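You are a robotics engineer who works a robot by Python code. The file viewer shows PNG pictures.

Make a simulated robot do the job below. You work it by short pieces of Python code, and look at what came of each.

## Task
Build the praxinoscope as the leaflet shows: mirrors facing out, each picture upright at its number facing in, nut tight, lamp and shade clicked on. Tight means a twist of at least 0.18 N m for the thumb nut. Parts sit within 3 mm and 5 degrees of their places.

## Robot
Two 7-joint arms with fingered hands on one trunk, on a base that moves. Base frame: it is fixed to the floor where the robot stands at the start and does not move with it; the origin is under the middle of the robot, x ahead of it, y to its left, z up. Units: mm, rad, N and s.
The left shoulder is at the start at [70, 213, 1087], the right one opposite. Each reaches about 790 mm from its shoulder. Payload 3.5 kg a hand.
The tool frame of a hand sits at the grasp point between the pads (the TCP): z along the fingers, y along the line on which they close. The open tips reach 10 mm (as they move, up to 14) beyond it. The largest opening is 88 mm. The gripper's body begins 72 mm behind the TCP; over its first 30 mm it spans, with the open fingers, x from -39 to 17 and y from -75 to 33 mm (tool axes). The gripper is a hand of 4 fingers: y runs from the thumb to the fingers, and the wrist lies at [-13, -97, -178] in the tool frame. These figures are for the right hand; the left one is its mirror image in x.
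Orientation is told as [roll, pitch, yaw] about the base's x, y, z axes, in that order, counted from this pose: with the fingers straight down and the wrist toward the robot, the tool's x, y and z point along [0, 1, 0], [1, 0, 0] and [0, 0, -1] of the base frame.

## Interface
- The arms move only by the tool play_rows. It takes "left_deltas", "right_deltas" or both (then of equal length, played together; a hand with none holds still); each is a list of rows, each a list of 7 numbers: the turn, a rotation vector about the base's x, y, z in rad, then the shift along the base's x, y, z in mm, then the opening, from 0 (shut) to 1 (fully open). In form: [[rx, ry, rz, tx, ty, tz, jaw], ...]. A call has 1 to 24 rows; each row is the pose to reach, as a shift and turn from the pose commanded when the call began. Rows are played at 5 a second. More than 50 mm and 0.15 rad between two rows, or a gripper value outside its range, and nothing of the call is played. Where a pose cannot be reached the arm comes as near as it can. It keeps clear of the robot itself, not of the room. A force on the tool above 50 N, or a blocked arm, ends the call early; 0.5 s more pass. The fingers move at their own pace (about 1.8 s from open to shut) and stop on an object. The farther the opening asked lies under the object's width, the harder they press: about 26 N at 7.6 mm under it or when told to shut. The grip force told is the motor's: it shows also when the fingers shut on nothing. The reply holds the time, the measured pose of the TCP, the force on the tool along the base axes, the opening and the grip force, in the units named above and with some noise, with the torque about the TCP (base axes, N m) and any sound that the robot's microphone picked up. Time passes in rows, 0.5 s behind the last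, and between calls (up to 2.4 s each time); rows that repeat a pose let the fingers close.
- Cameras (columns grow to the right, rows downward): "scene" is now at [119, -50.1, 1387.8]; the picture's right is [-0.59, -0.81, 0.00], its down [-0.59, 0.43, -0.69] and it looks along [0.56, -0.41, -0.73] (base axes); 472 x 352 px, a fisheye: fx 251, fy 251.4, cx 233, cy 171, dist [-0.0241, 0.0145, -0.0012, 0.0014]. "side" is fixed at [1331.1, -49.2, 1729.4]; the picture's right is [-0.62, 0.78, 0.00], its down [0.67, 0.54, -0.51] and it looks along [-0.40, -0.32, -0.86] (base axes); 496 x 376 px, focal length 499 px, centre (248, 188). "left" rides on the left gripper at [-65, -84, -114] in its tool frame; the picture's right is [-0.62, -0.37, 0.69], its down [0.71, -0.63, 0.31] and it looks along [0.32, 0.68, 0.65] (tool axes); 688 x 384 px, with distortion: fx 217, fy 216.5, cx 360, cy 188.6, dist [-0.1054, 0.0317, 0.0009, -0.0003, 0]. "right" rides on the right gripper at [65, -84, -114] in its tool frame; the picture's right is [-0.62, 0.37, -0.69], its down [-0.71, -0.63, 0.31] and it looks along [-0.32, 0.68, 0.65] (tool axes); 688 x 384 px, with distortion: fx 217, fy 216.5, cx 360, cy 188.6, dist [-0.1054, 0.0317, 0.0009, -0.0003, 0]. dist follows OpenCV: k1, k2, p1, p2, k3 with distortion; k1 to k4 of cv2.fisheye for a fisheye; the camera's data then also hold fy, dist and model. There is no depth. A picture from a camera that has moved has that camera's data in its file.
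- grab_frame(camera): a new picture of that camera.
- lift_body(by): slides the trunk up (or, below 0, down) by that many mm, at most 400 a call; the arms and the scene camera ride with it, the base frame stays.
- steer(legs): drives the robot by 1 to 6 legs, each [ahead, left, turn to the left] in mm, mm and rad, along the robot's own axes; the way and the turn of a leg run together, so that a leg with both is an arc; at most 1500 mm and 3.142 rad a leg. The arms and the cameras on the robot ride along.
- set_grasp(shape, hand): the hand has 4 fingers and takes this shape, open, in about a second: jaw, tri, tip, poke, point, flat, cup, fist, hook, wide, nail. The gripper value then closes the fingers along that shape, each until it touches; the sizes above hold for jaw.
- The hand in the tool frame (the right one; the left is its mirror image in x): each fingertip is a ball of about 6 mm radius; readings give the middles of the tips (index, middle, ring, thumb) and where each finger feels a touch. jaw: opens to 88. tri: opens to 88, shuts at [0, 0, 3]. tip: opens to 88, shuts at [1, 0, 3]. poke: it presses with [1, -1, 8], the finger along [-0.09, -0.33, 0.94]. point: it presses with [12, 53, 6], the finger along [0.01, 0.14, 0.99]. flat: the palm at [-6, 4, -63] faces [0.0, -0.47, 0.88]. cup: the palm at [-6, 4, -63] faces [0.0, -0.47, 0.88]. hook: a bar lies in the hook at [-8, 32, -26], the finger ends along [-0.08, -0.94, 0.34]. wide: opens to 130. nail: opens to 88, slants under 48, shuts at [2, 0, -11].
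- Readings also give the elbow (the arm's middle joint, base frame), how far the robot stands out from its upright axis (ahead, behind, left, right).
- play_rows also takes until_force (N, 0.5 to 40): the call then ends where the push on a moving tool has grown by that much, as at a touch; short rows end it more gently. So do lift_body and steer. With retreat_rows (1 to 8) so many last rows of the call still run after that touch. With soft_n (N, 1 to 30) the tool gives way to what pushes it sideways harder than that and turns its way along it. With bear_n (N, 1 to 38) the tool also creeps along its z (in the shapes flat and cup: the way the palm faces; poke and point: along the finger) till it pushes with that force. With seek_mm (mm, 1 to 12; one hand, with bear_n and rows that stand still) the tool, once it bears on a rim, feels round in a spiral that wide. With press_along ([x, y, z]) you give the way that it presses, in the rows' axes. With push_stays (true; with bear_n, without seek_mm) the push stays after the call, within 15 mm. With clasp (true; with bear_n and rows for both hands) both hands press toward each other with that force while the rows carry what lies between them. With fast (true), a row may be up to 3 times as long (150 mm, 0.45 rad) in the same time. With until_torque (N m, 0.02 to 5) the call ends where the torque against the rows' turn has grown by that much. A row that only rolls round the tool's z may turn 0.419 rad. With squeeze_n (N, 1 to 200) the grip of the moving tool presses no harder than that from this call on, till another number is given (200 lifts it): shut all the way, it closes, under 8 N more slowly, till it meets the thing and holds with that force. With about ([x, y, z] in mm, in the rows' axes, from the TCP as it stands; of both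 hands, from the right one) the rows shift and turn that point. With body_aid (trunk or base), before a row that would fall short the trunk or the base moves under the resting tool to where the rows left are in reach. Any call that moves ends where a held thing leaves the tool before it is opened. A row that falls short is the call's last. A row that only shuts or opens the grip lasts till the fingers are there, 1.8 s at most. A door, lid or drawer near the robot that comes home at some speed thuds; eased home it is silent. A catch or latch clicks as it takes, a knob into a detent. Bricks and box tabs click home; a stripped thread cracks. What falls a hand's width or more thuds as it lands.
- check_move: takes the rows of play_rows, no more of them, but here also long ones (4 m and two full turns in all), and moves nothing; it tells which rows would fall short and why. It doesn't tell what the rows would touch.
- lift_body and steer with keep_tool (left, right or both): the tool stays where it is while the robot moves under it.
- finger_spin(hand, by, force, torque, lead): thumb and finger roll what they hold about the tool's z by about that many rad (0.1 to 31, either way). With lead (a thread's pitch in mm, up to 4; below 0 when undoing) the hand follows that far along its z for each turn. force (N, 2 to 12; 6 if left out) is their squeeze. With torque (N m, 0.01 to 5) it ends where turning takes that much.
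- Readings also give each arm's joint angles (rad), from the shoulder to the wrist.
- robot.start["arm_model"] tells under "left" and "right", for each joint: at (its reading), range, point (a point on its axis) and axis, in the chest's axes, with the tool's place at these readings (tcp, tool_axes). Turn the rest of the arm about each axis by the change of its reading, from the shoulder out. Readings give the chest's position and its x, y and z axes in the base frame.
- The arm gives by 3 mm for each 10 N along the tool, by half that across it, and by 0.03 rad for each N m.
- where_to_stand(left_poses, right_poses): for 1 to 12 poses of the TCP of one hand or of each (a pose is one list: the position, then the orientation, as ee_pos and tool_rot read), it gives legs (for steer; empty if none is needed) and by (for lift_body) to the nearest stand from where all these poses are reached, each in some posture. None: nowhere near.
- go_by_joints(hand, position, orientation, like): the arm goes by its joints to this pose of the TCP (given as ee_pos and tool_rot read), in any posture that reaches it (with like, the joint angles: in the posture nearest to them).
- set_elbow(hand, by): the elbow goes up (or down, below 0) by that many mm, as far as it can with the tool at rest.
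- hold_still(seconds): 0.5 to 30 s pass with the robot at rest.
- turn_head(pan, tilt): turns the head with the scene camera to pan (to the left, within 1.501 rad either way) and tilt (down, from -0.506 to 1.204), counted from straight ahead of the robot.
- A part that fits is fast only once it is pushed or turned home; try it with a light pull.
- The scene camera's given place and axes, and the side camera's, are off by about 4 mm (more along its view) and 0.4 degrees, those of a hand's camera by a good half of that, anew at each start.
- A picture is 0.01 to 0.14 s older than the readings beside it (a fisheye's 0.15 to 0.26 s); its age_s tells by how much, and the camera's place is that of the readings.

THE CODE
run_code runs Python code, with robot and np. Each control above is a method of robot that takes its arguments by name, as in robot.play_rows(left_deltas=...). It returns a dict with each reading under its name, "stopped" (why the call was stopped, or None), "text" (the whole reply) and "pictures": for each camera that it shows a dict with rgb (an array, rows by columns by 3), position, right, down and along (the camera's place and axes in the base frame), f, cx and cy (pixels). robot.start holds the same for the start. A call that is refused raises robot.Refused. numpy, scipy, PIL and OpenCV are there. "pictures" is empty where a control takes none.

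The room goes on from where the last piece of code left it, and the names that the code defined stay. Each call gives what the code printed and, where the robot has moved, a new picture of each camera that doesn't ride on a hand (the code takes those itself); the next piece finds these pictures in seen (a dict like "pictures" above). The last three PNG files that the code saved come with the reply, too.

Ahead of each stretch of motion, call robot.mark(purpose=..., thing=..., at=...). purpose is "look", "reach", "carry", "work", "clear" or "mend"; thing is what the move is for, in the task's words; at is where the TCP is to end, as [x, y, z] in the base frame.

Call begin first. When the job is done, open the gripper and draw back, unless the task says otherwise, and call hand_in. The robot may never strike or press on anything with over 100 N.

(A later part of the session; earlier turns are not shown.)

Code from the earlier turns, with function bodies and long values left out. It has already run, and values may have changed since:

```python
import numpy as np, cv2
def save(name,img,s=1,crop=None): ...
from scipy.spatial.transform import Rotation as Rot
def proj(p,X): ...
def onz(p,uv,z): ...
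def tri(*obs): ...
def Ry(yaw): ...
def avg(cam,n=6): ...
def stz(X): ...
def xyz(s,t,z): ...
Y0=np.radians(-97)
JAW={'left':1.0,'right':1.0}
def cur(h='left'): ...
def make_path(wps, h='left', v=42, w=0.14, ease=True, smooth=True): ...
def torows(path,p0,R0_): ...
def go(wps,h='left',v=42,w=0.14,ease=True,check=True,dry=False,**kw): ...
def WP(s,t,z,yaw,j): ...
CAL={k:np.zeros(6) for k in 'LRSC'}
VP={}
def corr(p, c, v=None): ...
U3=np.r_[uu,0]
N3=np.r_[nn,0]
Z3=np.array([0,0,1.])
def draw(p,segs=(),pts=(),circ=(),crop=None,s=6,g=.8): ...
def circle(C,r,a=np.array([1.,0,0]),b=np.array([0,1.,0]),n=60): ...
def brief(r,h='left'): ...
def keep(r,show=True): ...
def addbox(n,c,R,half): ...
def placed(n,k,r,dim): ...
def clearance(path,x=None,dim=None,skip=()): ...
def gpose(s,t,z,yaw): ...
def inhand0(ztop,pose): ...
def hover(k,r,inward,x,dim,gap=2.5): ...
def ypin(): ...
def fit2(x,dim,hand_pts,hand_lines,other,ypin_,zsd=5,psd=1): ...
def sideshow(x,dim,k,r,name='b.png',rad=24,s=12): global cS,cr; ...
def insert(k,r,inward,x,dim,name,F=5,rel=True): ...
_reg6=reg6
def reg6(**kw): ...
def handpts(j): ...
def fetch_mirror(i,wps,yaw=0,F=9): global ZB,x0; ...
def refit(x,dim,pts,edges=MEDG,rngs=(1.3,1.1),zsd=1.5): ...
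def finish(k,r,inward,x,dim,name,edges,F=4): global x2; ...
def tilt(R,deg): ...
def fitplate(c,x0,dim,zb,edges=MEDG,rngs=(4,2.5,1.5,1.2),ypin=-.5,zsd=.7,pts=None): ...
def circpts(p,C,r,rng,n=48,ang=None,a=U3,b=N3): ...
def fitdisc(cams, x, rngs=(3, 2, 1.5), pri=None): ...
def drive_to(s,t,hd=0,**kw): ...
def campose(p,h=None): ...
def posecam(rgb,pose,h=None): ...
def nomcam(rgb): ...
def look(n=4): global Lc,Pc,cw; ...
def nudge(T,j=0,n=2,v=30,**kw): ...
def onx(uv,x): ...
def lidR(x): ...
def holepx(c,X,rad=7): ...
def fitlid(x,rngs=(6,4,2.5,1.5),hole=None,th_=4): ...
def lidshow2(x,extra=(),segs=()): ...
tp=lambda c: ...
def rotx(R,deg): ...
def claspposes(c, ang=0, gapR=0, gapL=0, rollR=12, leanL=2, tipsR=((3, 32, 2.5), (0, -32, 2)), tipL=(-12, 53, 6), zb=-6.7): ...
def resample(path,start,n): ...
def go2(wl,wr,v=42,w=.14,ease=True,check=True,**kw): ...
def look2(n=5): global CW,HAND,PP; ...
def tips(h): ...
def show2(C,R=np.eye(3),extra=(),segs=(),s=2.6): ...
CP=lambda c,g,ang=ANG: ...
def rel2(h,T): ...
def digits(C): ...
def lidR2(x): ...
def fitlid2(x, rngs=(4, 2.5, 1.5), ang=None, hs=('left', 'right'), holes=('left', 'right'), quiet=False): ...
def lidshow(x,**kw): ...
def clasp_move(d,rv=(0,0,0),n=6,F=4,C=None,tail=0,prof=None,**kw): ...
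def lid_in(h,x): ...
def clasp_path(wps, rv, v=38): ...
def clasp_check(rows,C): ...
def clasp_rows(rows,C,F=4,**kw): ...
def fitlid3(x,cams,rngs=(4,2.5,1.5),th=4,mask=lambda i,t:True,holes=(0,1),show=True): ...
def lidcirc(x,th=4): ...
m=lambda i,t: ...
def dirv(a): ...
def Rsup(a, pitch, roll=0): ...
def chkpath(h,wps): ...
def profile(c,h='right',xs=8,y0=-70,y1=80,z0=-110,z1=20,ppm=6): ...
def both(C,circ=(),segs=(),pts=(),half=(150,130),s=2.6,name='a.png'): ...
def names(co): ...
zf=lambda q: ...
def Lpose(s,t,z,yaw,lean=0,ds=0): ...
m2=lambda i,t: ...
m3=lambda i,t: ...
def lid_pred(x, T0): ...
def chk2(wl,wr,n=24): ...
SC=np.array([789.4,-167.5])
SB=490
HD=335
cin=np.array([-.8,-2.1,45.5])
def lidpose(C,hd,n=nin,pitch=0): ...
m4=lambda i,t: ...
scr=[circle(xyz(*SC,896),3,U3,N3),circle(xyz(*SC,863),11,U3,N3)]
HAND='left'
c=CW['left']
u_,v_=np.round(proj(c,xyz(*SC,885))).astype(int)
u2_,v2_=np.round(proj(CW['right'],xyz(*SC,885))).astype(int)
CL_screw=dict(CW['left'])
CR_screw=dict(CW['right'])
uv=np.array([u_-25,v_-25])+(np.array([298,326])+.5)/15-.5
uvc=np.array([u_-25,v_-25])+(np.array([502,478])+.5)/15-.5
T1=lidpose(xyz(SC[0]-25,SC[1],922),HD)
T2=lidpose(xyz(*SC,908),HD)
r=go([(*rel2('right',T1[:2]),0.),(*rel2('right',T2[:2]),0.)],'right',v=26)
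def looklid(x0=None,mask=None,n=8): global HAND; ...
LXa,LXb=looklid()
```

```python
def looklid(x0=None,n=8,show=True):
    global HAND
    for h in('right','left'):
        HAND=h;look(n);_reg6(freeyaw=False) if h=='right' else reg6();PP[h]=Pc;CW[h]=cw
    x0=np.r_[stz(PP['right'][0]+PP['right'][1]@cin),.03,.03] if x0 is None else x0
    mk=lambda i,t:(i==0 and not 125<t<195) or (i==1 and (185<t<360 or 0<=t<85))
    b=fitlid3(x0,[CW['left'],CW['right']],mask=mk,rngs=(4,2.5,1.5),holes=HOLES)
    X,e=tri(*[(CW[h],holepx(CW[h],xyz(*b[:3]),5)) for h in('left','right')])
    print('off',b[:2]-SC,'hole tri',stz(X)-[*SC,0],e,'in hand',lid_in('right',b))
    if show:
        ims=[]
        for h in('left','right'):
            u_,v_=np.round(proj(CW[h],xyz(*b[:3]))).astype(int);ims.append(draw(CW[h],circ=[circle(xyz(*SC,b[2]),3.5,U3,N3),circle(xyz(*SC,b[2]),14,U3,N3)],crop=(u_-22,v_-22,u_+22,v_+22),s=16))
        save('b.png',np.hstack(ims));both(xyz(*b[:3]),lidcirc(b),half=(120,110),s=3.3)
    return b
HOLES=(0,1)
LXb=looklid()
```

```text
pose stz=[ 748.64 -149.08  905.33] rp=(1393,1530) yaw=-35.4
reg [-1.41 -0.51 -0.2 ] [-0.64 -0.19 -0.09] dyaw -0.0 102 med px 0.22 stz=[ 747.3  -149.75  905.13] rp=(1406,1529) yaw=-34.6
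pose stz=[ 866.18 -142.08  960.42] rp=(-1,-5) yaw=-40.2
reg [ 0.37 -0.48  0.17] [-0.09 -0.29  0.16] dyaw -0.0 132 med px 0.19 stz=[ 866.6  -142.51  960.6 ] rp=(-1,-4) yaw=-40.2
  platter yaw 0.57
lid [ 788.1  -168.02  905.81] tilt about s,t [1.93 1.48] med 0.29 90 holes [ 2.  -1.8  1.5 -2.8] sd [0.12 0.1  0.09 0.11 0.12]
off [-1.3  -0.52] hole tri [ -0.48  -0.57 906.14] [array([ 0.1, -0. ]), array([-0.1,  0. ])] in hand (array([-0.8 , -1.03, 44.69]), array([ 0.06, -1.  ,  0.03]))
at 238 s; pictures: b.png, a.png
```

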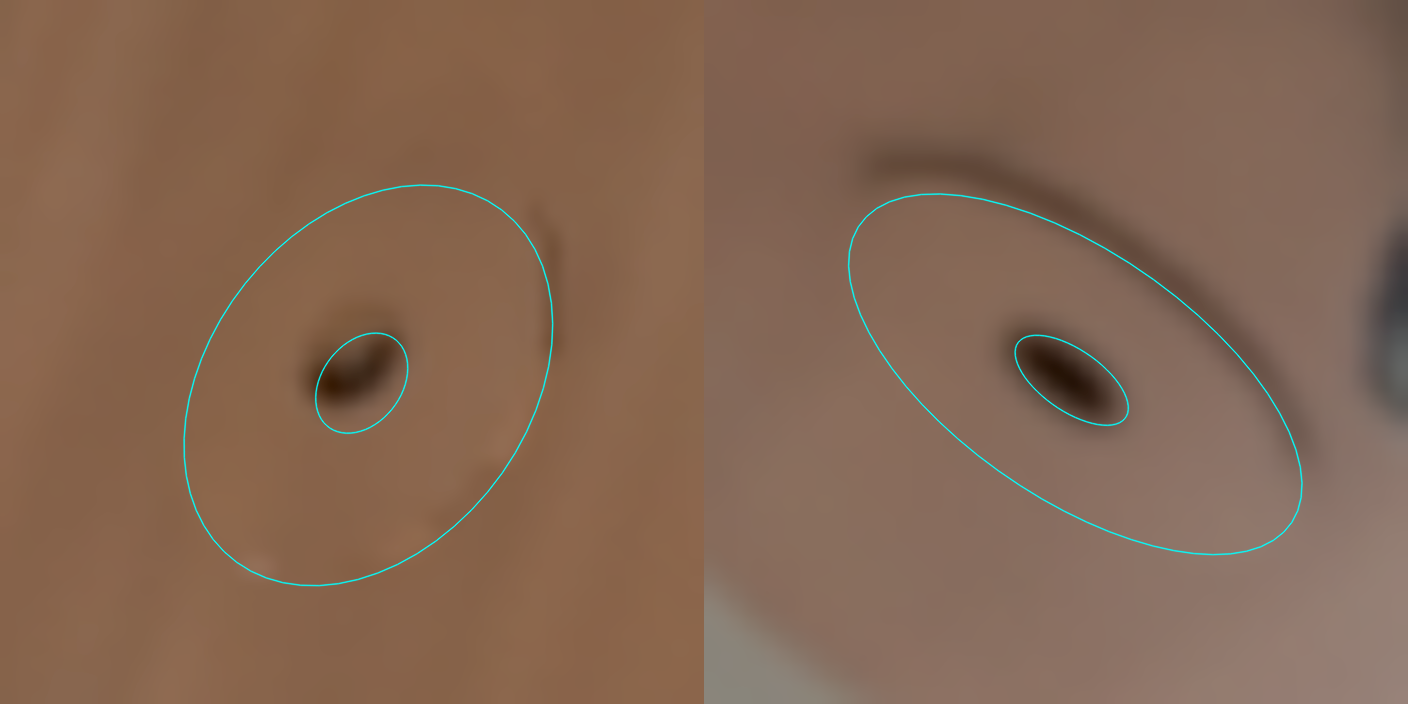

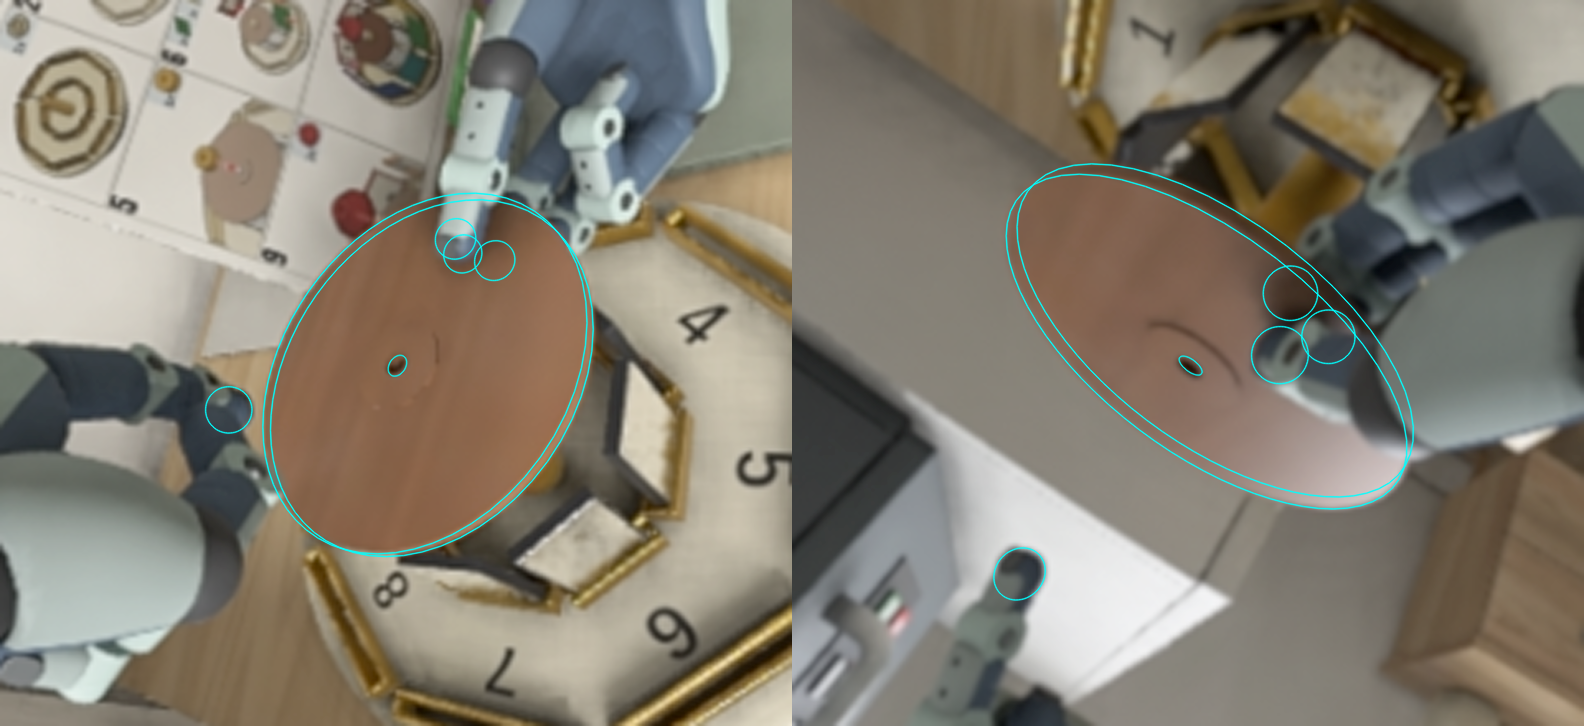

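```python
SCR=SC+[-.25,.15]
def lidmove(x,tgt,level=True,n=3,**kw):
    C=xyz(*x[:3]);rv=-(x[3]*U3+x[4]*N3)*level;D=Rot.from_rotvec(rv).as_matrix();p=PP['right'][0]
    dp=xyz(*tgt)+D@(p-C)-p;fs=np.arange(1,n+1)/n
    r=keep(robot.play_rows(right_deltas=[[*map(float,rv*f),*map(float,dp*f),0.] for f in fs],**kw),False);brief(r,'right');return r
r=lidmove(LXb,(*SCR,902.3))
HOLES=(1,)
LXb=looklid()
```

```text
t=238.8 stz=[ 748.2  -148.73  900.  ] rp=(1964,1501) yaw=-2.8 F=[0.3, 0.0, -0.1] T=[0.03, 0.02, 0.0] w=3.6 g=12.0 zc=1143.9
   > right_touch: [[6.7, 2.2, 3.0], [-6.7, 0.8, 1.4], -, [-0.3, -1.4, 0.8]]
pose stz=[ 748.78 -149.    900.2 ] rp=(1955,1501) yaw=-3.3
reg [-0.35 -0.48  0.39] [-0.81 -0.67 -0.17] dyaw 0.0 99 med px 0.22 stz=[ 748.5  -149.52  900.59] rp=(1966,1501) yaw=-2.7
pose stz=[ 866.15 -141.98  960.42] rp=(-1,-5) yaw=-40.2
reg [ 0.27 -0.42  0.37] [-0.14 -0.2   0.13] dyaw 0.09 129 med px 0.18 stz=[ 866.46 -142.36  960.8 ] rp=(-1,-5) yaw=-40.2
  platter yaw 0.66
lid [ 789.13 -167.54  902.66] tilt about s,t [-0.29  0.22] med 0.18 86 holes [ 2.6 -2.7] sd [0.13 0.1  0.09 0.11 0.11]
off [-0.27 -0.04] hole tri [  0.18  -0.12 903.2 ] [array([-0.1,  0. ]), array([ 0.1, -0. ])] in hand (array([-0.98, -0.94, 44.48]), array([ 0.06, -1.  ,  0.03]))
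at 239 s; pictures: scene, side, b.png, a.png
```

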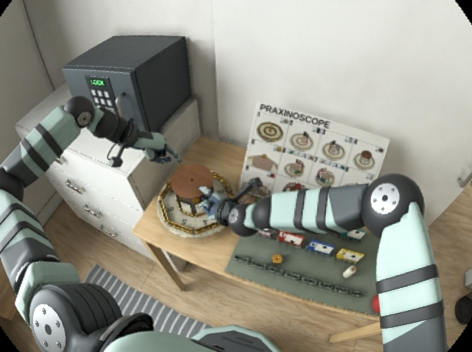

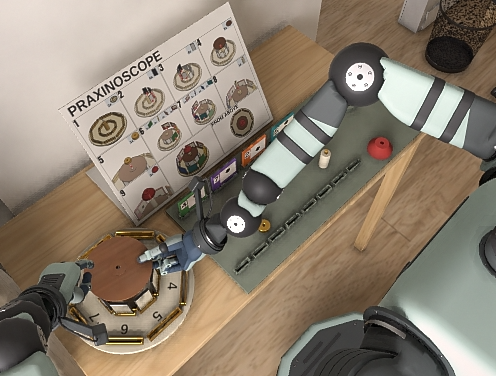

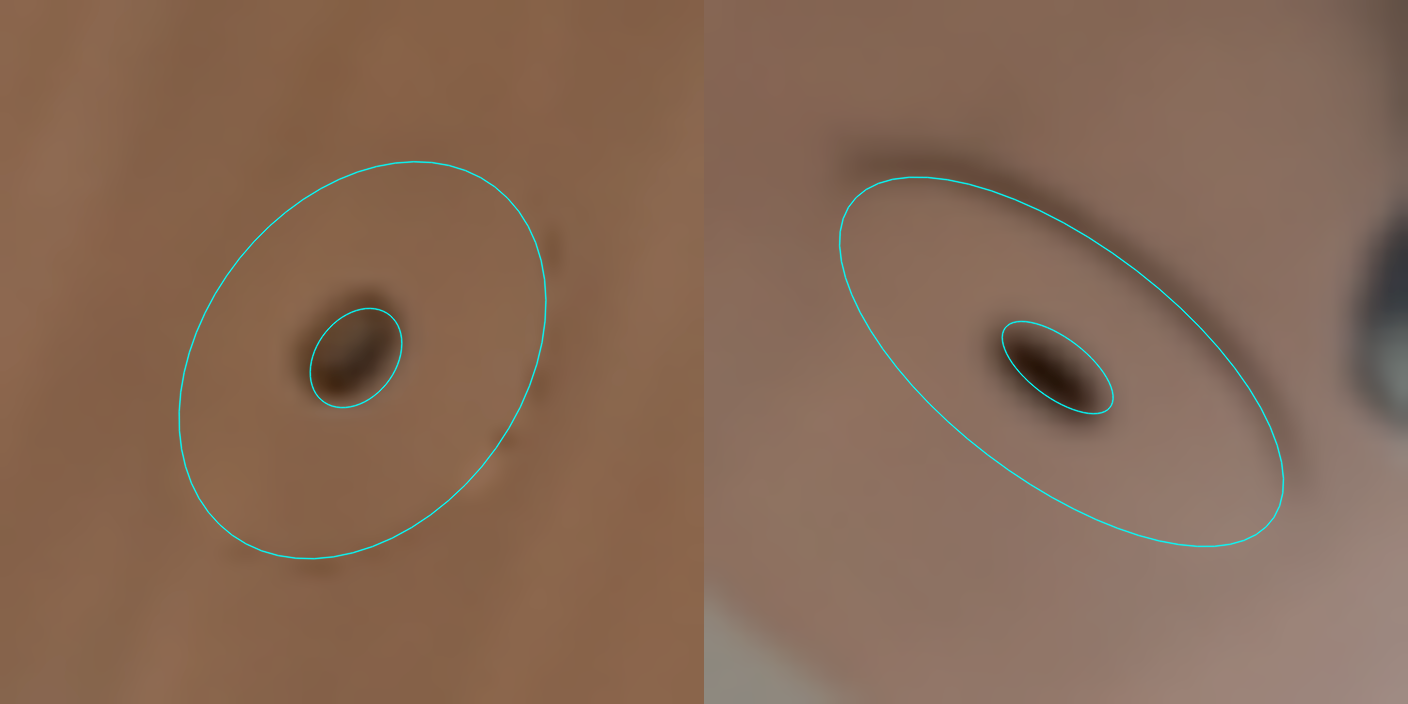

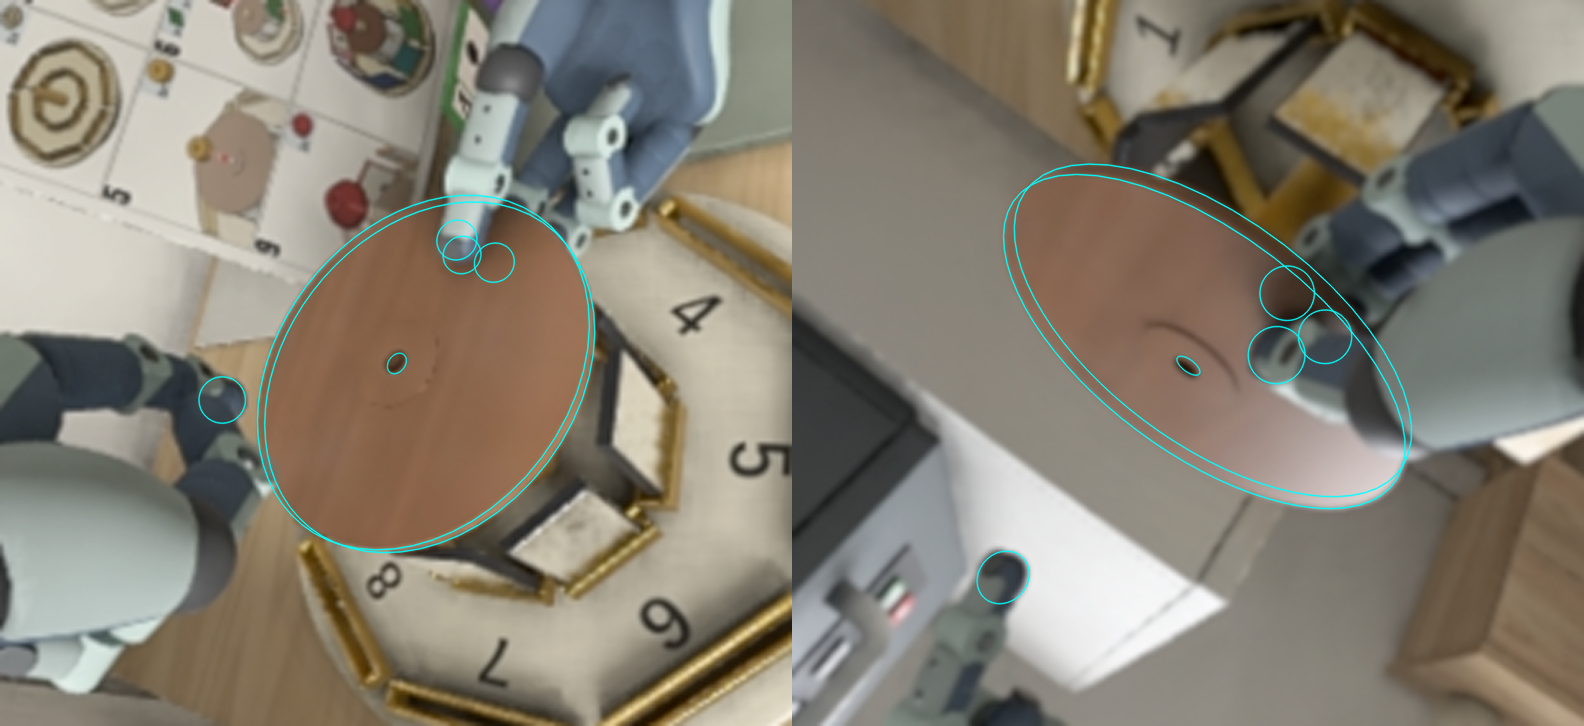

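```python
r=lidmove(LXb,(LXb[0]-.1,LXb[1]+.15,895.5),level=False,n=5,until_force=2.5)
LXb=looklid()
```

```text
t=240.2 stz=[ 748.37 -149.31  894.5 ] rp=(1969,1499) yaw=-2.5 F=[-0.4, 0.0, 1.1] T=[0.03, 0.03, 0.0] w=3.6 g=11.7 zc=1147.8
   > right_touch: [[7.5, 1.5, 3.4], [-6.5, 1.1, 2.8], -, [-0.6, -3.0, 1.3]]
pose stz=[ 748.77 -148.61  895.24] rp=(1974,1500) yaw=-2.2
reg [-1.03 -0.43 -0.17] [-0.38  0.02  0.02] dyaw -0.0 87 med px 0.15 stz=[ 747.81 -149.16  895.07] rp=(1974,1499) yaw=-2.1
pose stz=[ 866.04 -141.8   960.48] rp=(-1,-5) yaw=-40.2
reg [ 0.38 -0.54  0.4 ] [-0.39 -0.35  0.17] dyaw -0.1 131 med px 0.17 stz=[ 866.48 -142.29  960.87] rp=(-0,-5) yaw=-40.2
  platter yaw 0.56
lid [ 792.21 -168.99  897.02] tilt about s,t [1.61 1.54] med 0.8 79 holes [2.7 3.4] sd [0.25 0.19 0.12 0.16 0.13]
off [ 2.81 -1.49] hole tri [ -0.86  -1.4  897.65] [array([-0.9, -0. ]), array([1.2, 0. ])] in hand (array([-0.93, -0.65, 48.66]), array([ 0.08, -0.99,  0.06]))
at 240 s; pictures: scene, side, b.png, a.png
```

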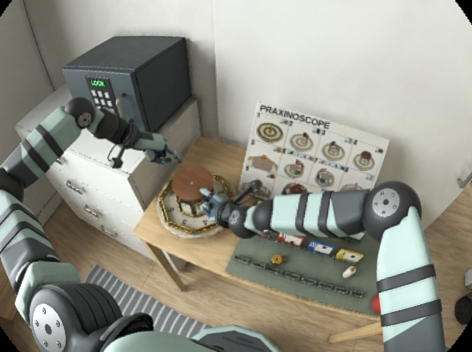

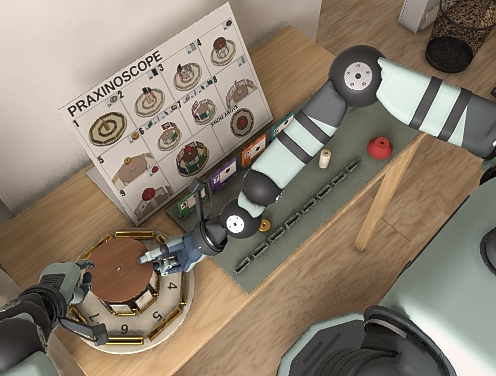

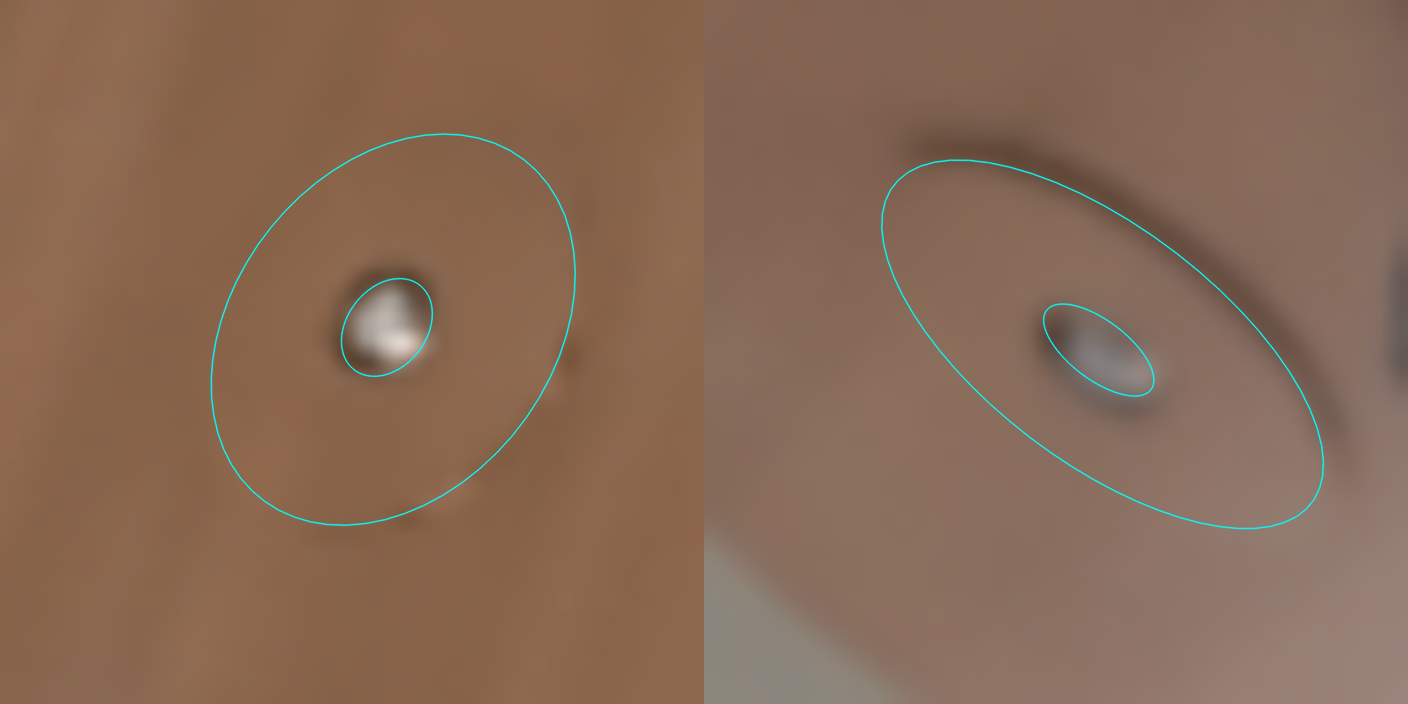

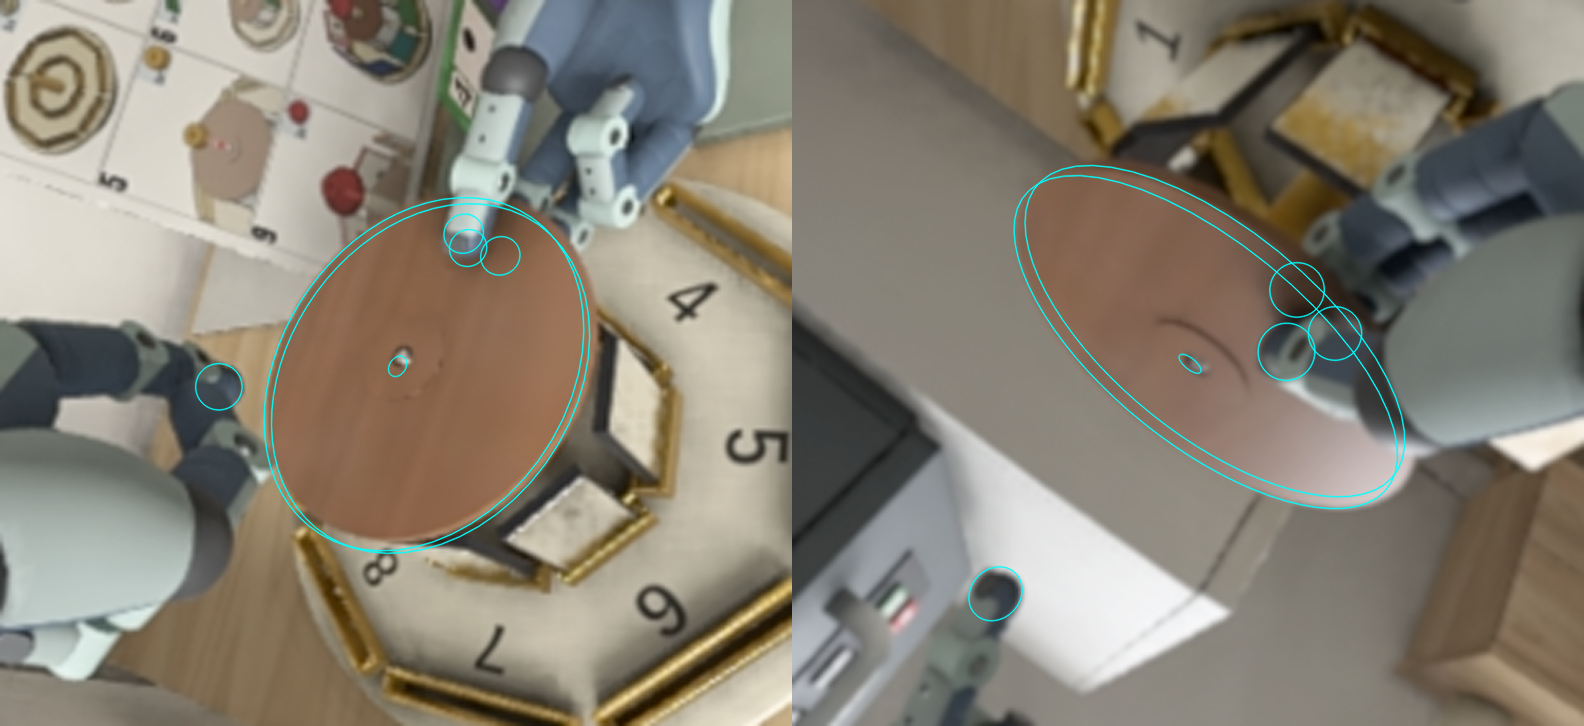

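```python
ax=np.cross(Z3,dirv(HD));rv=ax*np.radians(6);print('far edge goes',Rot.from_rotvec(rv).apply(60*dirv(HD))[2])
C=xyz(*SCR,895);p=PP['right'][0];rows=[]
for f_ in(.2,.4,.6,.8,.93,1):
    D=Rot.from_rotvec(rv*f_).as_matrix();rows.append([*map(float,rv*f_),*map(float,C-12*f_*Z3+D@(p-C)-p),0.])
robot.mark(purpose='carry',thing='lid',at=(p+rows[-1][3:6]).tolist())
r=keep(robot.play_rows(right_deltas=rows,until_force=3),False);brief(r,'right')
for h in('right','left'):
    HAND=h;look(6);_reg6(freeyaw=False) if h=='right' else reg6();PP[h]=Pc;CW[h]=cw
xl=np.r_[SCR,885,rv@U3,rv@N3]
both(xyz(*xl[:3]),lidcirc(xl),half=(120,110),s=3.3)
```

```text
far edge goes -6.271707796059208
STOPPED: stopped in row 5 (right hand): the force on the tool changed by as much as was asked; the commanded pose now lies on the row's line, as far along as the tool got
t=241.7 stz=[ 748.98 -148.53  889.  ] rp=(854,1484) yaw=-66.1 F=[-0.9, 1.1, 2.2] T=[0.04, 0.07, 0.0] w=3.0 g=12.5 zc=1147.7
   > right_touch: [[7.0, 1.7, 2.7], [-7.6, 0.3, 1.2], -, [1.2, -3.5, 2.2]]
   > stopped in row 5 (right hand): the force on the tool changed by as much as was asked; the commanded pose now lies on the row's line, as far along as the tool got
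pose stz=[ 748.48 -148.23  890.29] rp=(852,1485) yaw=-66.2
reg [-0.69 -0.26  0.24] [-0.8  -0.29  0.01] dyaw -0.0 89 med px 0.19 stz=[ 747.83 -148.58  890.52] rp=(862,1485) yaw=-65.6
pose stz=[ 865.83 -141.77  960.57] rp=(-1,-5) yaw=-40.2
reg [ 0.4  -0.52  0.32] [-0.22 -0.34  0.17] dyaw 0.06 135 med px 0.21 stz=[ 866.3  -142.23  960.89] rp=(-0,-4) yaw=-40.2
  platter yaw 0.62
at 242 s; pictures: scene, side, a.png
```

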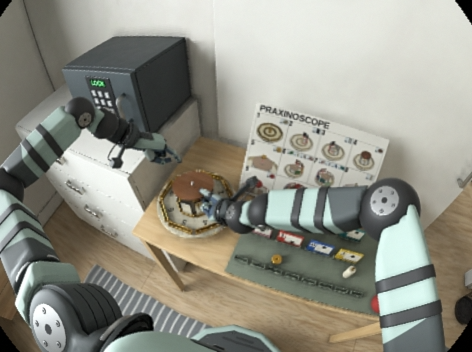

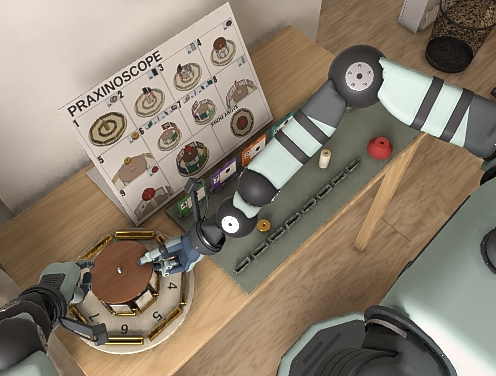

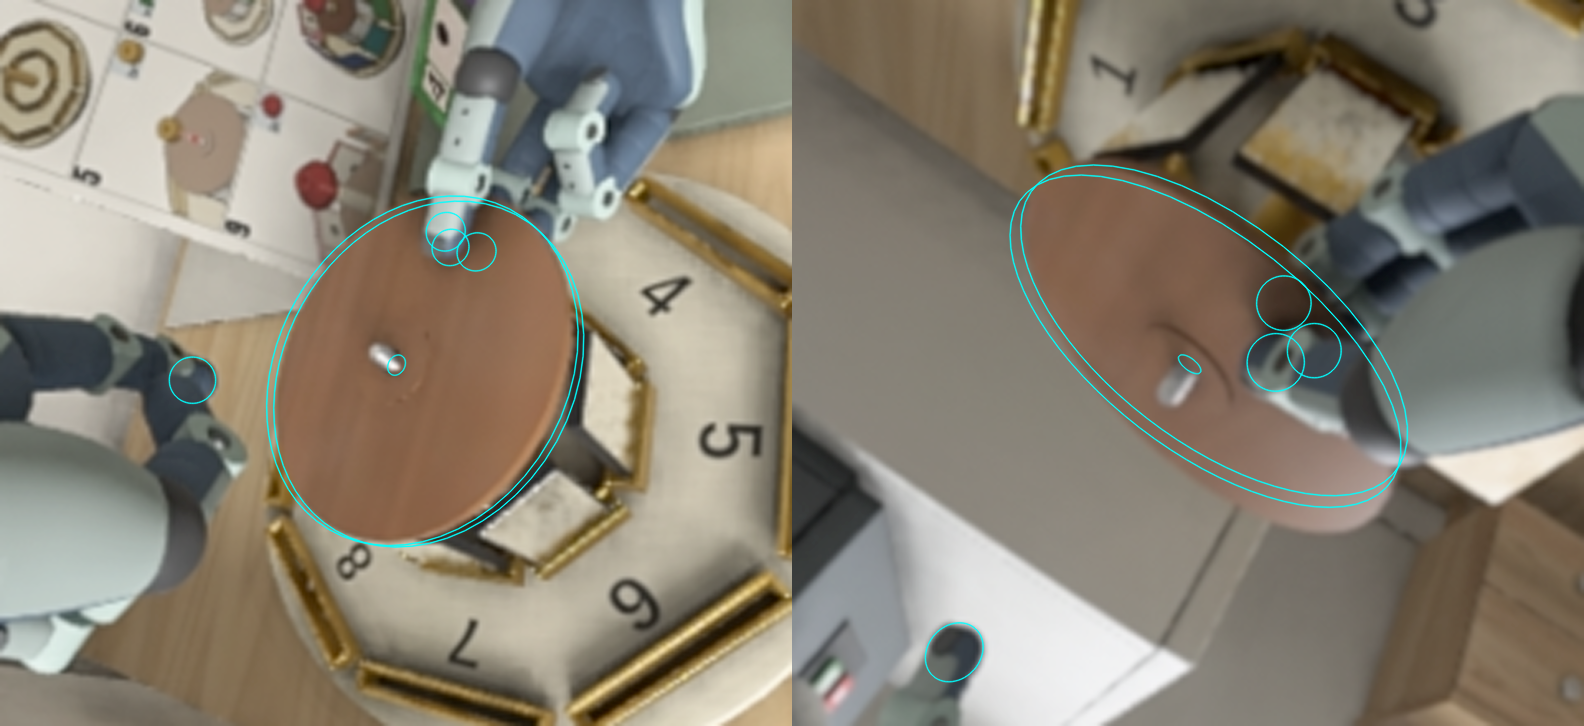

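```python
prof=[(0,0,.12),(3,-1,.12),(7,-3,.12),(11,-5,.13),(15,-6,.15),(19,-7,.16),(24,-8,.18),(32,-7,.2),(45,-3,.25),(55,2,.25)]
rows=[[0,0,0,*map(float,-o*dirv(HD)+z*Z3),j] for o,z,j in prof]
robot.mark(purpose='clear',thing='lid',at=(cur('right')[0]+rows[-1][3:6]).tolist())
r=keep(robot.play_rows(right_deltas=rows),False);JAW['right']=.25;brief(r,'right')
for h in('right','left'):
    HAND=h;look(6);_reg6(freeyaw=False) if h=='right' else reg6();PP[h]=Pc;CW[h]=cw
xl=np.r_[SCR,870,0,0]
both(xyz(*xl[:3]),lidcirc(xl),half=(120,110),s=3.3)
```

```text
t=244.8 stz=[ 698.44 -125.82  892.3 ] rp=(882,1487) yaw=-64.7 F=[0.1, 0.2, -0.2] T=[-0.03, 0.0, -0.01] w=23.4 g=0.0 zc=1147.8
pose stz=[ 698.88 -125.46  892.91] rp=(892,1488) yaw=-64.1
reg [-0.53  0.05  0.09] [-0.57 -0.24  0.  ] dyaw -0.0 88 med px 0.21 stz=[ 698.35 -125.48  893.  ] rp=(900,1488) yaw=-63.6
pose stz=[ 865.99 -141.91  960.63] rp=(-1,-5) yaw=-40.2
reg [ 0.21 -0.64 -0.36] [ 0.   -1.06  0.19] dyaw 0.08 165 med px 0.17 stz=[ 866.28 -142.52  960.28] rp=(-0,-4) yaw=-40.2
  platter yaw 0.69
at 245 s; pictures: scene, side, a.png
```

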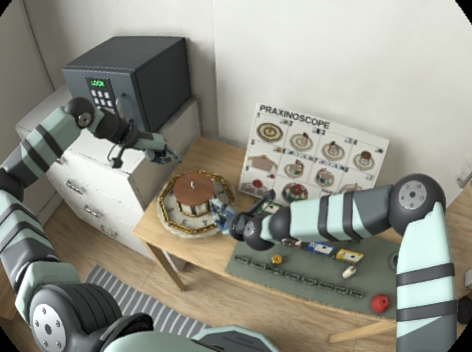

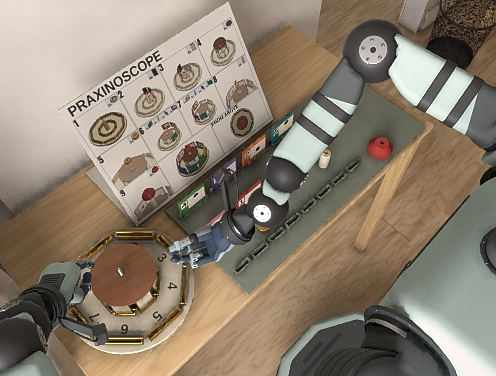

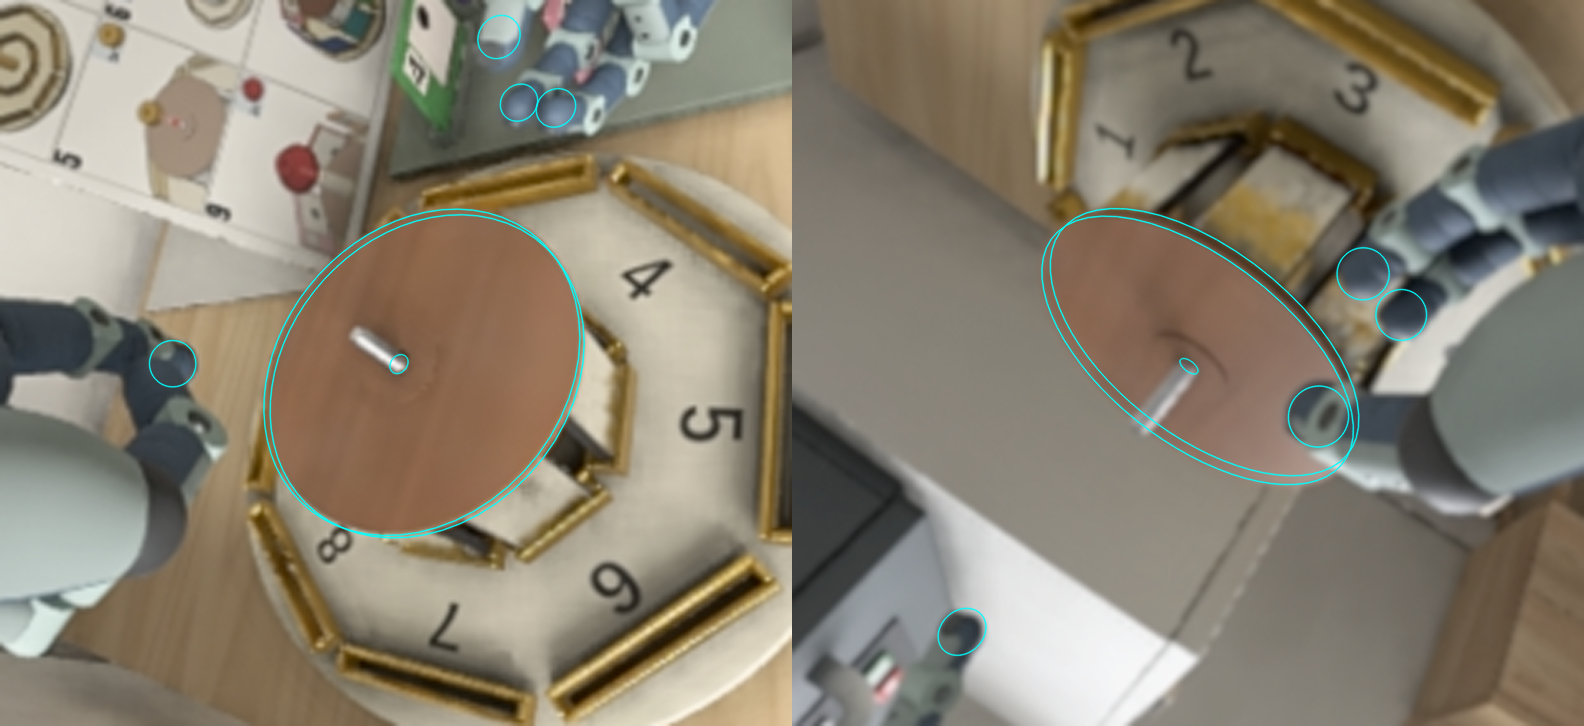

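```python
mk=lambda i,t:(i==0) or (i==1 and (170<t<360 or 0<=t<60))
LXs=fitlid3(xl,[CW['left'],CW['right']],mask=mk,rngs=(2.5,1.5),holes=());print(LXs[:2]-SC)
addbox('lid',xyz(*SC,868),np.stack([U3,N3,Z3],1),[55,55,2.5]);addbox('lid2',xyz(*SC,868),np.stack([dirv(45),dirv(135),Z3],1),[50,50,2.5])
S=corr(avg('side'),CAL['S'],VP['S0']);Sc=corr(avg('scene'),CAL['C'])
ims=[]
NUT=np.array([501,-86,782.])
for c in(CR_screw,CW['right'],CL_screw,Sc):
    u_,v_=np.round(proj(c,xyz(*NUT))).astype(int);print(u_,v_,stz(c['position']))
    u_=int(np.clip(u_,28,c['rgb'].shape[1]-28));v_=int(np.clip(v_,28,c['rgb'].shape[0]-28))
    ims.append(draw(c,circ=[circle(xyz(*NUT),14,U3,N3)],crop=(u_-28,v_-28,u_+28,v_+28),s=7))
save('a.png',np.hstack(ims))
save('b.png',np.hstack([draw(CR_screw,crop=(100,30,320,160),s=4),draw(CW['left'],crop=(290,40,420,170),s=4)]))
```

```text
lid [ 788.4  -167.19  870.43] tilt about s,t [ 0.35 -0.1 ] med 0.49 92 holes [] sd [0.13 0.13 0.12 0.17 0.13]
[-1.    0.31]
504 99 [ 465.61 -151.67 1012.57]
683 -125 [ 574.01 -129.95  987.72]
529 15 [ 872.    -36.08 1073.59]
277 258 [ 521.24  194.27 1439.89]
at 245 s; pictures: a.png, b.png
```

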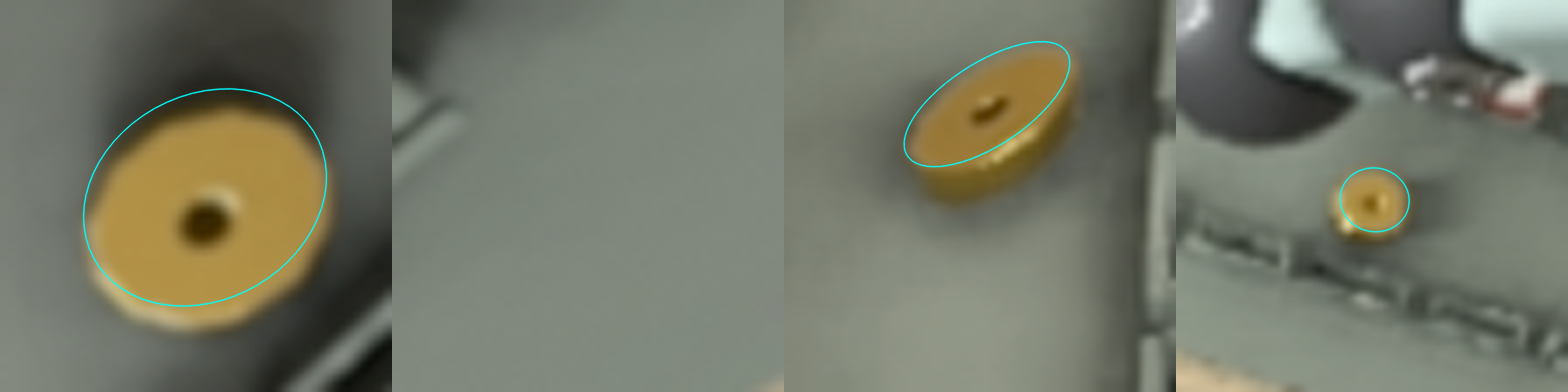

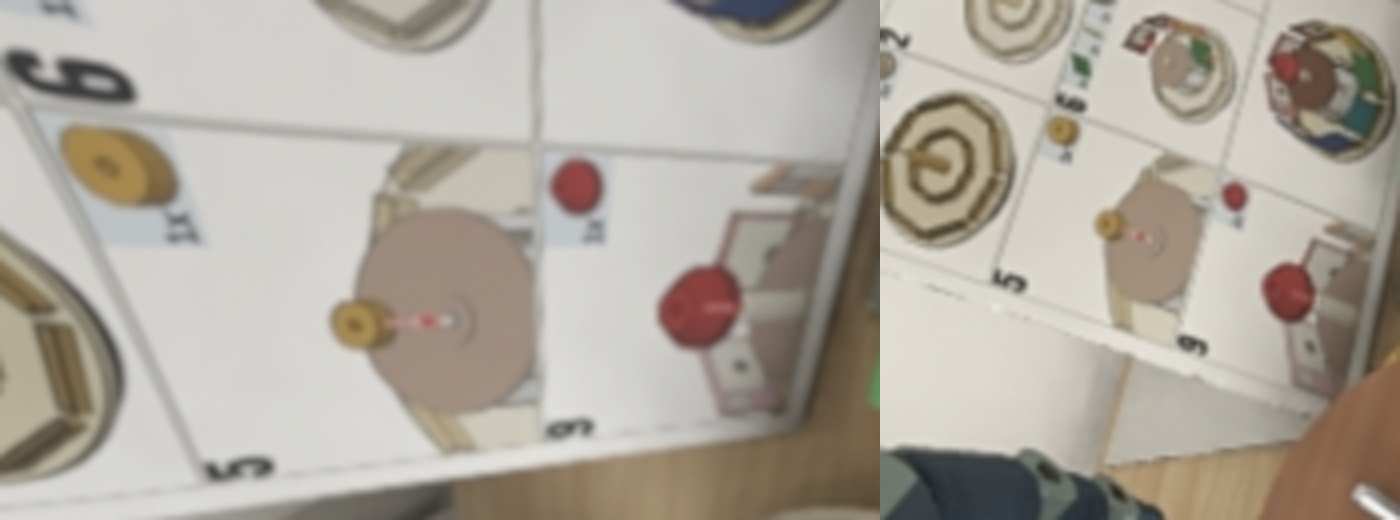

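```python
hR=holepx(CR_screw,xyz(501,-84.5,781),6);hL=holepx(CL_screw,xyz(501,-85,781.5),3)
X,e=tri((CR_screw,hR),(CL_screw,hL));print(stz(X),e)
xn=fitdisc([CR_screw,CL_screw],[*stz(X),13.5,9],rngs=(2,1.5,1.2))
for sb in(489,530,560):
  ds=489-sb
  for yw in(30,55,80):
    wl=[WP(864+ds,-93,900,-45,1),WP(864+ds,-93,808,-45,1),WP(864+ds,-93,808.1,-45,1)]
    wr=[(xyz(600,-100,900),Ry(Y0-np.radians(80)),0),WP(501+ds,-85,880,0,0),WP(501+ds,-85,781,30,0),WP(560+ds,-85,900,yw,0),WP(SC[0]+ds,SC[1],920,yw,0),WP(SC[0]+ds,SC[1],878,yw,0)]
    print(sb,yw,chk2(wl,wr)[:250].replace('\n',' '))
```

```text
[503.24 -84.24 781.72] [array([-0.9, -0.3]), array([ 0.6, -0.5])]
disc [503.65 -82.73 782.11  13.13   9.38] sd [0.11 0.14 0.31 0.13 0.55] 89 0.72
489 30 right hand would fall short: row 6, 7, 8, 9, 10, 11, 12, 23, 24 (row 6: joint 2, 5 at its end (1 is at the shoulder); short by 8.0 mm and 0.157 rad; no clear posture reaches the last pose from here; it does with the base 71.0 mm ahead and 71.0 to the
489 55 right hand would fall short: row 6, 7, 8, 9, 10, 11, 12, 23, 24 (row 6: joint 2, 5 at its end (1 is at the shoulder); short by 9.0 mm and 0.175 rad; no clear posture reaches the last pose from here; it does with the base 71.0 mm ahead and 71.0 to the
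489 80 right hand would fall short: row 5, 6, 7, 8, 9, 10, 11, 19, 20, 21, 22, 23, 24 (row 5: joint 2 at its end (1 is at the shoulder); short by 7.0 mm and 0.105 rad; no clear posture reaches the last pose from here; it does with the base 71.0 mm ahead and
530 30 right hand would fall short: row 6, 7, 8, 9, 10, 11, 12, 23, 24 (row 6: joint 2, 5 at its end (1 is at the shoulder); short by 8.0 mm and 0.157 rad; no clear posture reaches the last pose from here; it does with the base 71.0 mm ahead and 71.0 to the
530 55 right hand would fall short: row 6, 7, 8, 9, 10, 11, 12, 24 (row 6: joint 2, 5 at its end (1 is at the shoulder); short by 9.0 mm and 0.175 rad; another posture of the arm reaches the last pose; with body_aid the robot looks for a place from which th
530 80 right hand would fall short: row 5, 6, 7, 8, 9, 10, 11, 19, 20, 21, 22, 23, 24 (row 5: joint 2 at its end (1 is at the shoulder); short by 7.0 mm and 0.105 rad; no clear posture reaches the last pose from here; it does with the base 100.0 mm ahead an
560 30 right hand would fall short: row 6, 7, 8, 9, 10, 11 (row 6: joint 2, 5 at its end (1 is at the shoulder); short by 8.0 mm and 0.157 rad; another posture of the arm reaches the last pose; with body_aid the robot looks for a place from which the rows a
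560 55 right hand would fall short: row 6, 7, 8, 9, 10, 11 (row 6: joint 2, 5 at its end (1 is at the shoulder); short by 9.0 mm and 0.175 rad; another posture of the arm reaches the last pose; with body_aid the robot looks for a place from which the rows a
560 80 right hand would fall short: row 5, 6, 7, 8, 9, 10, 19, 20, 21, 22, 23, 24 (row 5: joint 2 at its end (1 is at the shoulder); short by 7.0 mm and 0.105 rad; another posture of the arm reaches the last pose; with body_aid the robot looks for a place f
at 245 s; pictures: scene, side
```

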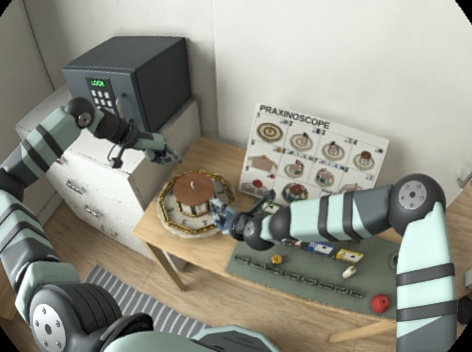

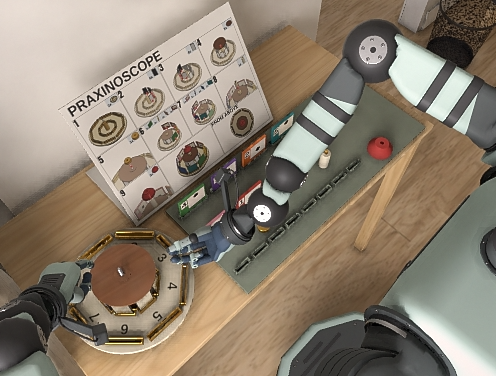

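```python
NUT=np.array([503.4,-83.3,782.])
p,R=cur('right')
for yw0 in(15,30):
  rv=Rot.from_matrix(Ry(Y0+np.radians(yw0))@R.T).as_rotvec();print(yw0,np.degrees(np.linalg.norm(rv)),stz(xyz(0,0,0)+rv/np.linalg.norm(rv)),[stz(xyz(0,0,0)+Rot.from_rotvec(rv*f_).as_matrix()@R@[-13,-97,-178]).round() for f_ in(0,.25,.5,.75,1)])
for sb in(489,560,590):
  ds=489-sb
  for yw in(15,30,45):
    wl=[WP(864+ds,-93,900,-45,1),WP(864+ds,-93,808,-45,1),WP(864+ds,-93,808.1,-45,1)]
    wr=[WP(503,-83,880,15,0),WP(503,-83,781,15,0),WP(560,-85,900,yw,0),WP(SC[0]+ds,SC[1],920,yw,0),WP(SC[0]+ds,SC[1],878,yw,0)]
    print(sb,yw,chk2(wl,wr)[:200].replace('\n',' '))
```

```text
15 141.94903618390967 [-0.45  0.57  0.69] [array([-148.,   91.,  105.]), array([-137.,   63.,  136.]), array([-108.,   52.,  164.]), array([-70.,  63., 180.]), array([-38.,  90., 178.])]
30 152.39500573093497 [-0.51  0.5   0.71] [array([-148.,   91.,  105.]), array([-145.,   61.,  129.]), array([-122.,   46.,  156.]), array([-89.,  52., 175.]), array([-60.,  78., 178.])]
489 15 right hand would fall short: row 22, 23, 24 (row 22: joint 2 at its end (1 is at the shoulder); short by 27.0 mm and 0.0 rad; no clear posture reaches the last pose from here; it does with the base 0.
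489 30 right hand would fall short: row 23, 24 (row 23: joint 2 at its end (1 is at the shoulder); short by 43.0 mm and 0.0 rad; no clear posture reaches the last pose from here; it does with the base 71.0 m
489 45 right hand would fall short: row 23, 24 (row 23: joint 2 at its end (1 is at the shoulder); short by 23.0 mm and 0.0 rad; no clear posture reaches the last pose from here; it does with the base 71.0 m
560 15 right hand would fall short: row 23, 24 (row 23: joint 2 at its end (1 is at the shoulder); short by 8.0 mm and 0.0 rad; no clear posture reaches the last pose from here; it does with the base 71.0 mm
560 30 every row is in reach left 
560 45 every row is in reach left 
590 15 every row is in reach left 
590 30 every row is in reach left 
590 45 every row is in reach left
at 245 s; pictures: scene, side
```

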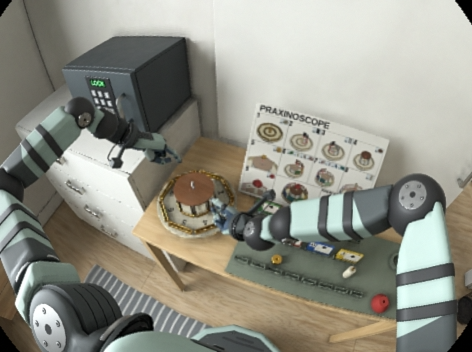

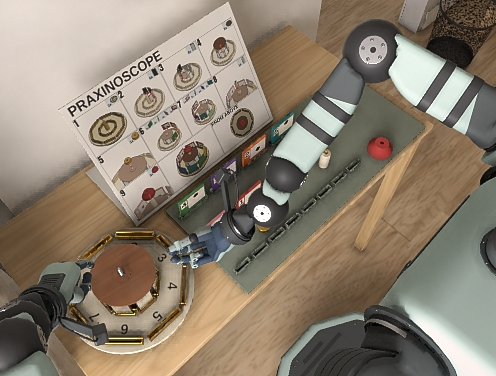

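```python
robot.mark(purpose='reach',thing='thumb nut',at=xyz(NUT[0],NUT[1],815).tolist())
r=keep(robot.set_grasp(shape='tip',hand='left'),False);JAW['left']=1.;print(r['left_fingertips'])
wl=[WP(800,-130,955,-35,.9),WP(600,-80,925,-15,.6),WP(515,-78,870,-10,.48),WP(NUT[0]+1,NUT[1],822,-10,.48)]
wr=[WP(310,-100,935,30,.3)]
n=24
pl=resample(make_path(wl,'left',42,.14),(*cur('left'),1),n);pr=resample(make_path(wr,'right',42,.14),(*cur('right'),.25),n)
for a,b in list(zip(pl,pr))[1::2]:
    A=np.array([a[0]+a[1]@q for q in([0,0,0],[-65,-84,-114],[0,45,0],[0,30,-60],[0,-45,0])]);B=np.array([b[0]+b[1]@q for q in([0,0,0],[65,-84,-114],[0,30,-60],[0,30,-30],[-13,-97,-178])])
    print(stz(a[0]).round(),stz(b[0]).round(),np.linalg.norm(A[:,None]-B[None],axis=2).min().round(),B[:,2].min().round())
print(max(np.linalg.norm(Rot.from_matrix(a[1]@b[1].T).as_rotvec()) for a,b in zip(pr[1:],pr[:-1])))
print(robot.check_move(left_deltas=torows(pl,*cur('left')),right_deltas=torows(pr,*cur('right')))['text'].split('\n')[0]);clearance(pl,skip=('nut',))
```

```text
[[-0.3, 48.8, 1.8], [6.5, -3.9, -39.9], [20.2, -6.1, -46.8], [-1.2, -46.5, 2.1]]
[ 844. -138.  959.] [ 673. -124.  895.] 165.0 869.0
[ 805. -131.  955.] [ 638. -122.  899.] 159.0 876.0
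[ 767. -122.  950.] [ 604. -120.  903.] 153.0 885.0
[ 728. -112.  944.] [ 569. -117.  906.] 148.0 895.0
[ 690. -102.  938.] [ 534. -115.  910.] 143.0 906.0
[652. -93. 933.] [ 499. -113.  914.] 140.0 914.0
[613. -83. 927.] [ 465. -110.  918.] 137.0 918.0
[577. -79. 910.] [ 430. -108.  922.] 138.0 922.0
[544. -79. 889.] [ 395. -106.  926.] 128.0 926.0
[514. -79. 862.] [ 361. -103.  929.] 129.0 929.0
[507. -82. 834.] [ 327. -101.  933.] 157.0 933.0
[504. -83. 822.] [ 310. -100.  935.] 173.0 935.0
0.11871863004743369
every row is in reach
clearance [('p1', 21.4), ('p8', 38.1), ('screw', 49.0), ('p6', 64.0)]
at 246 s; pictures: scene, side
```

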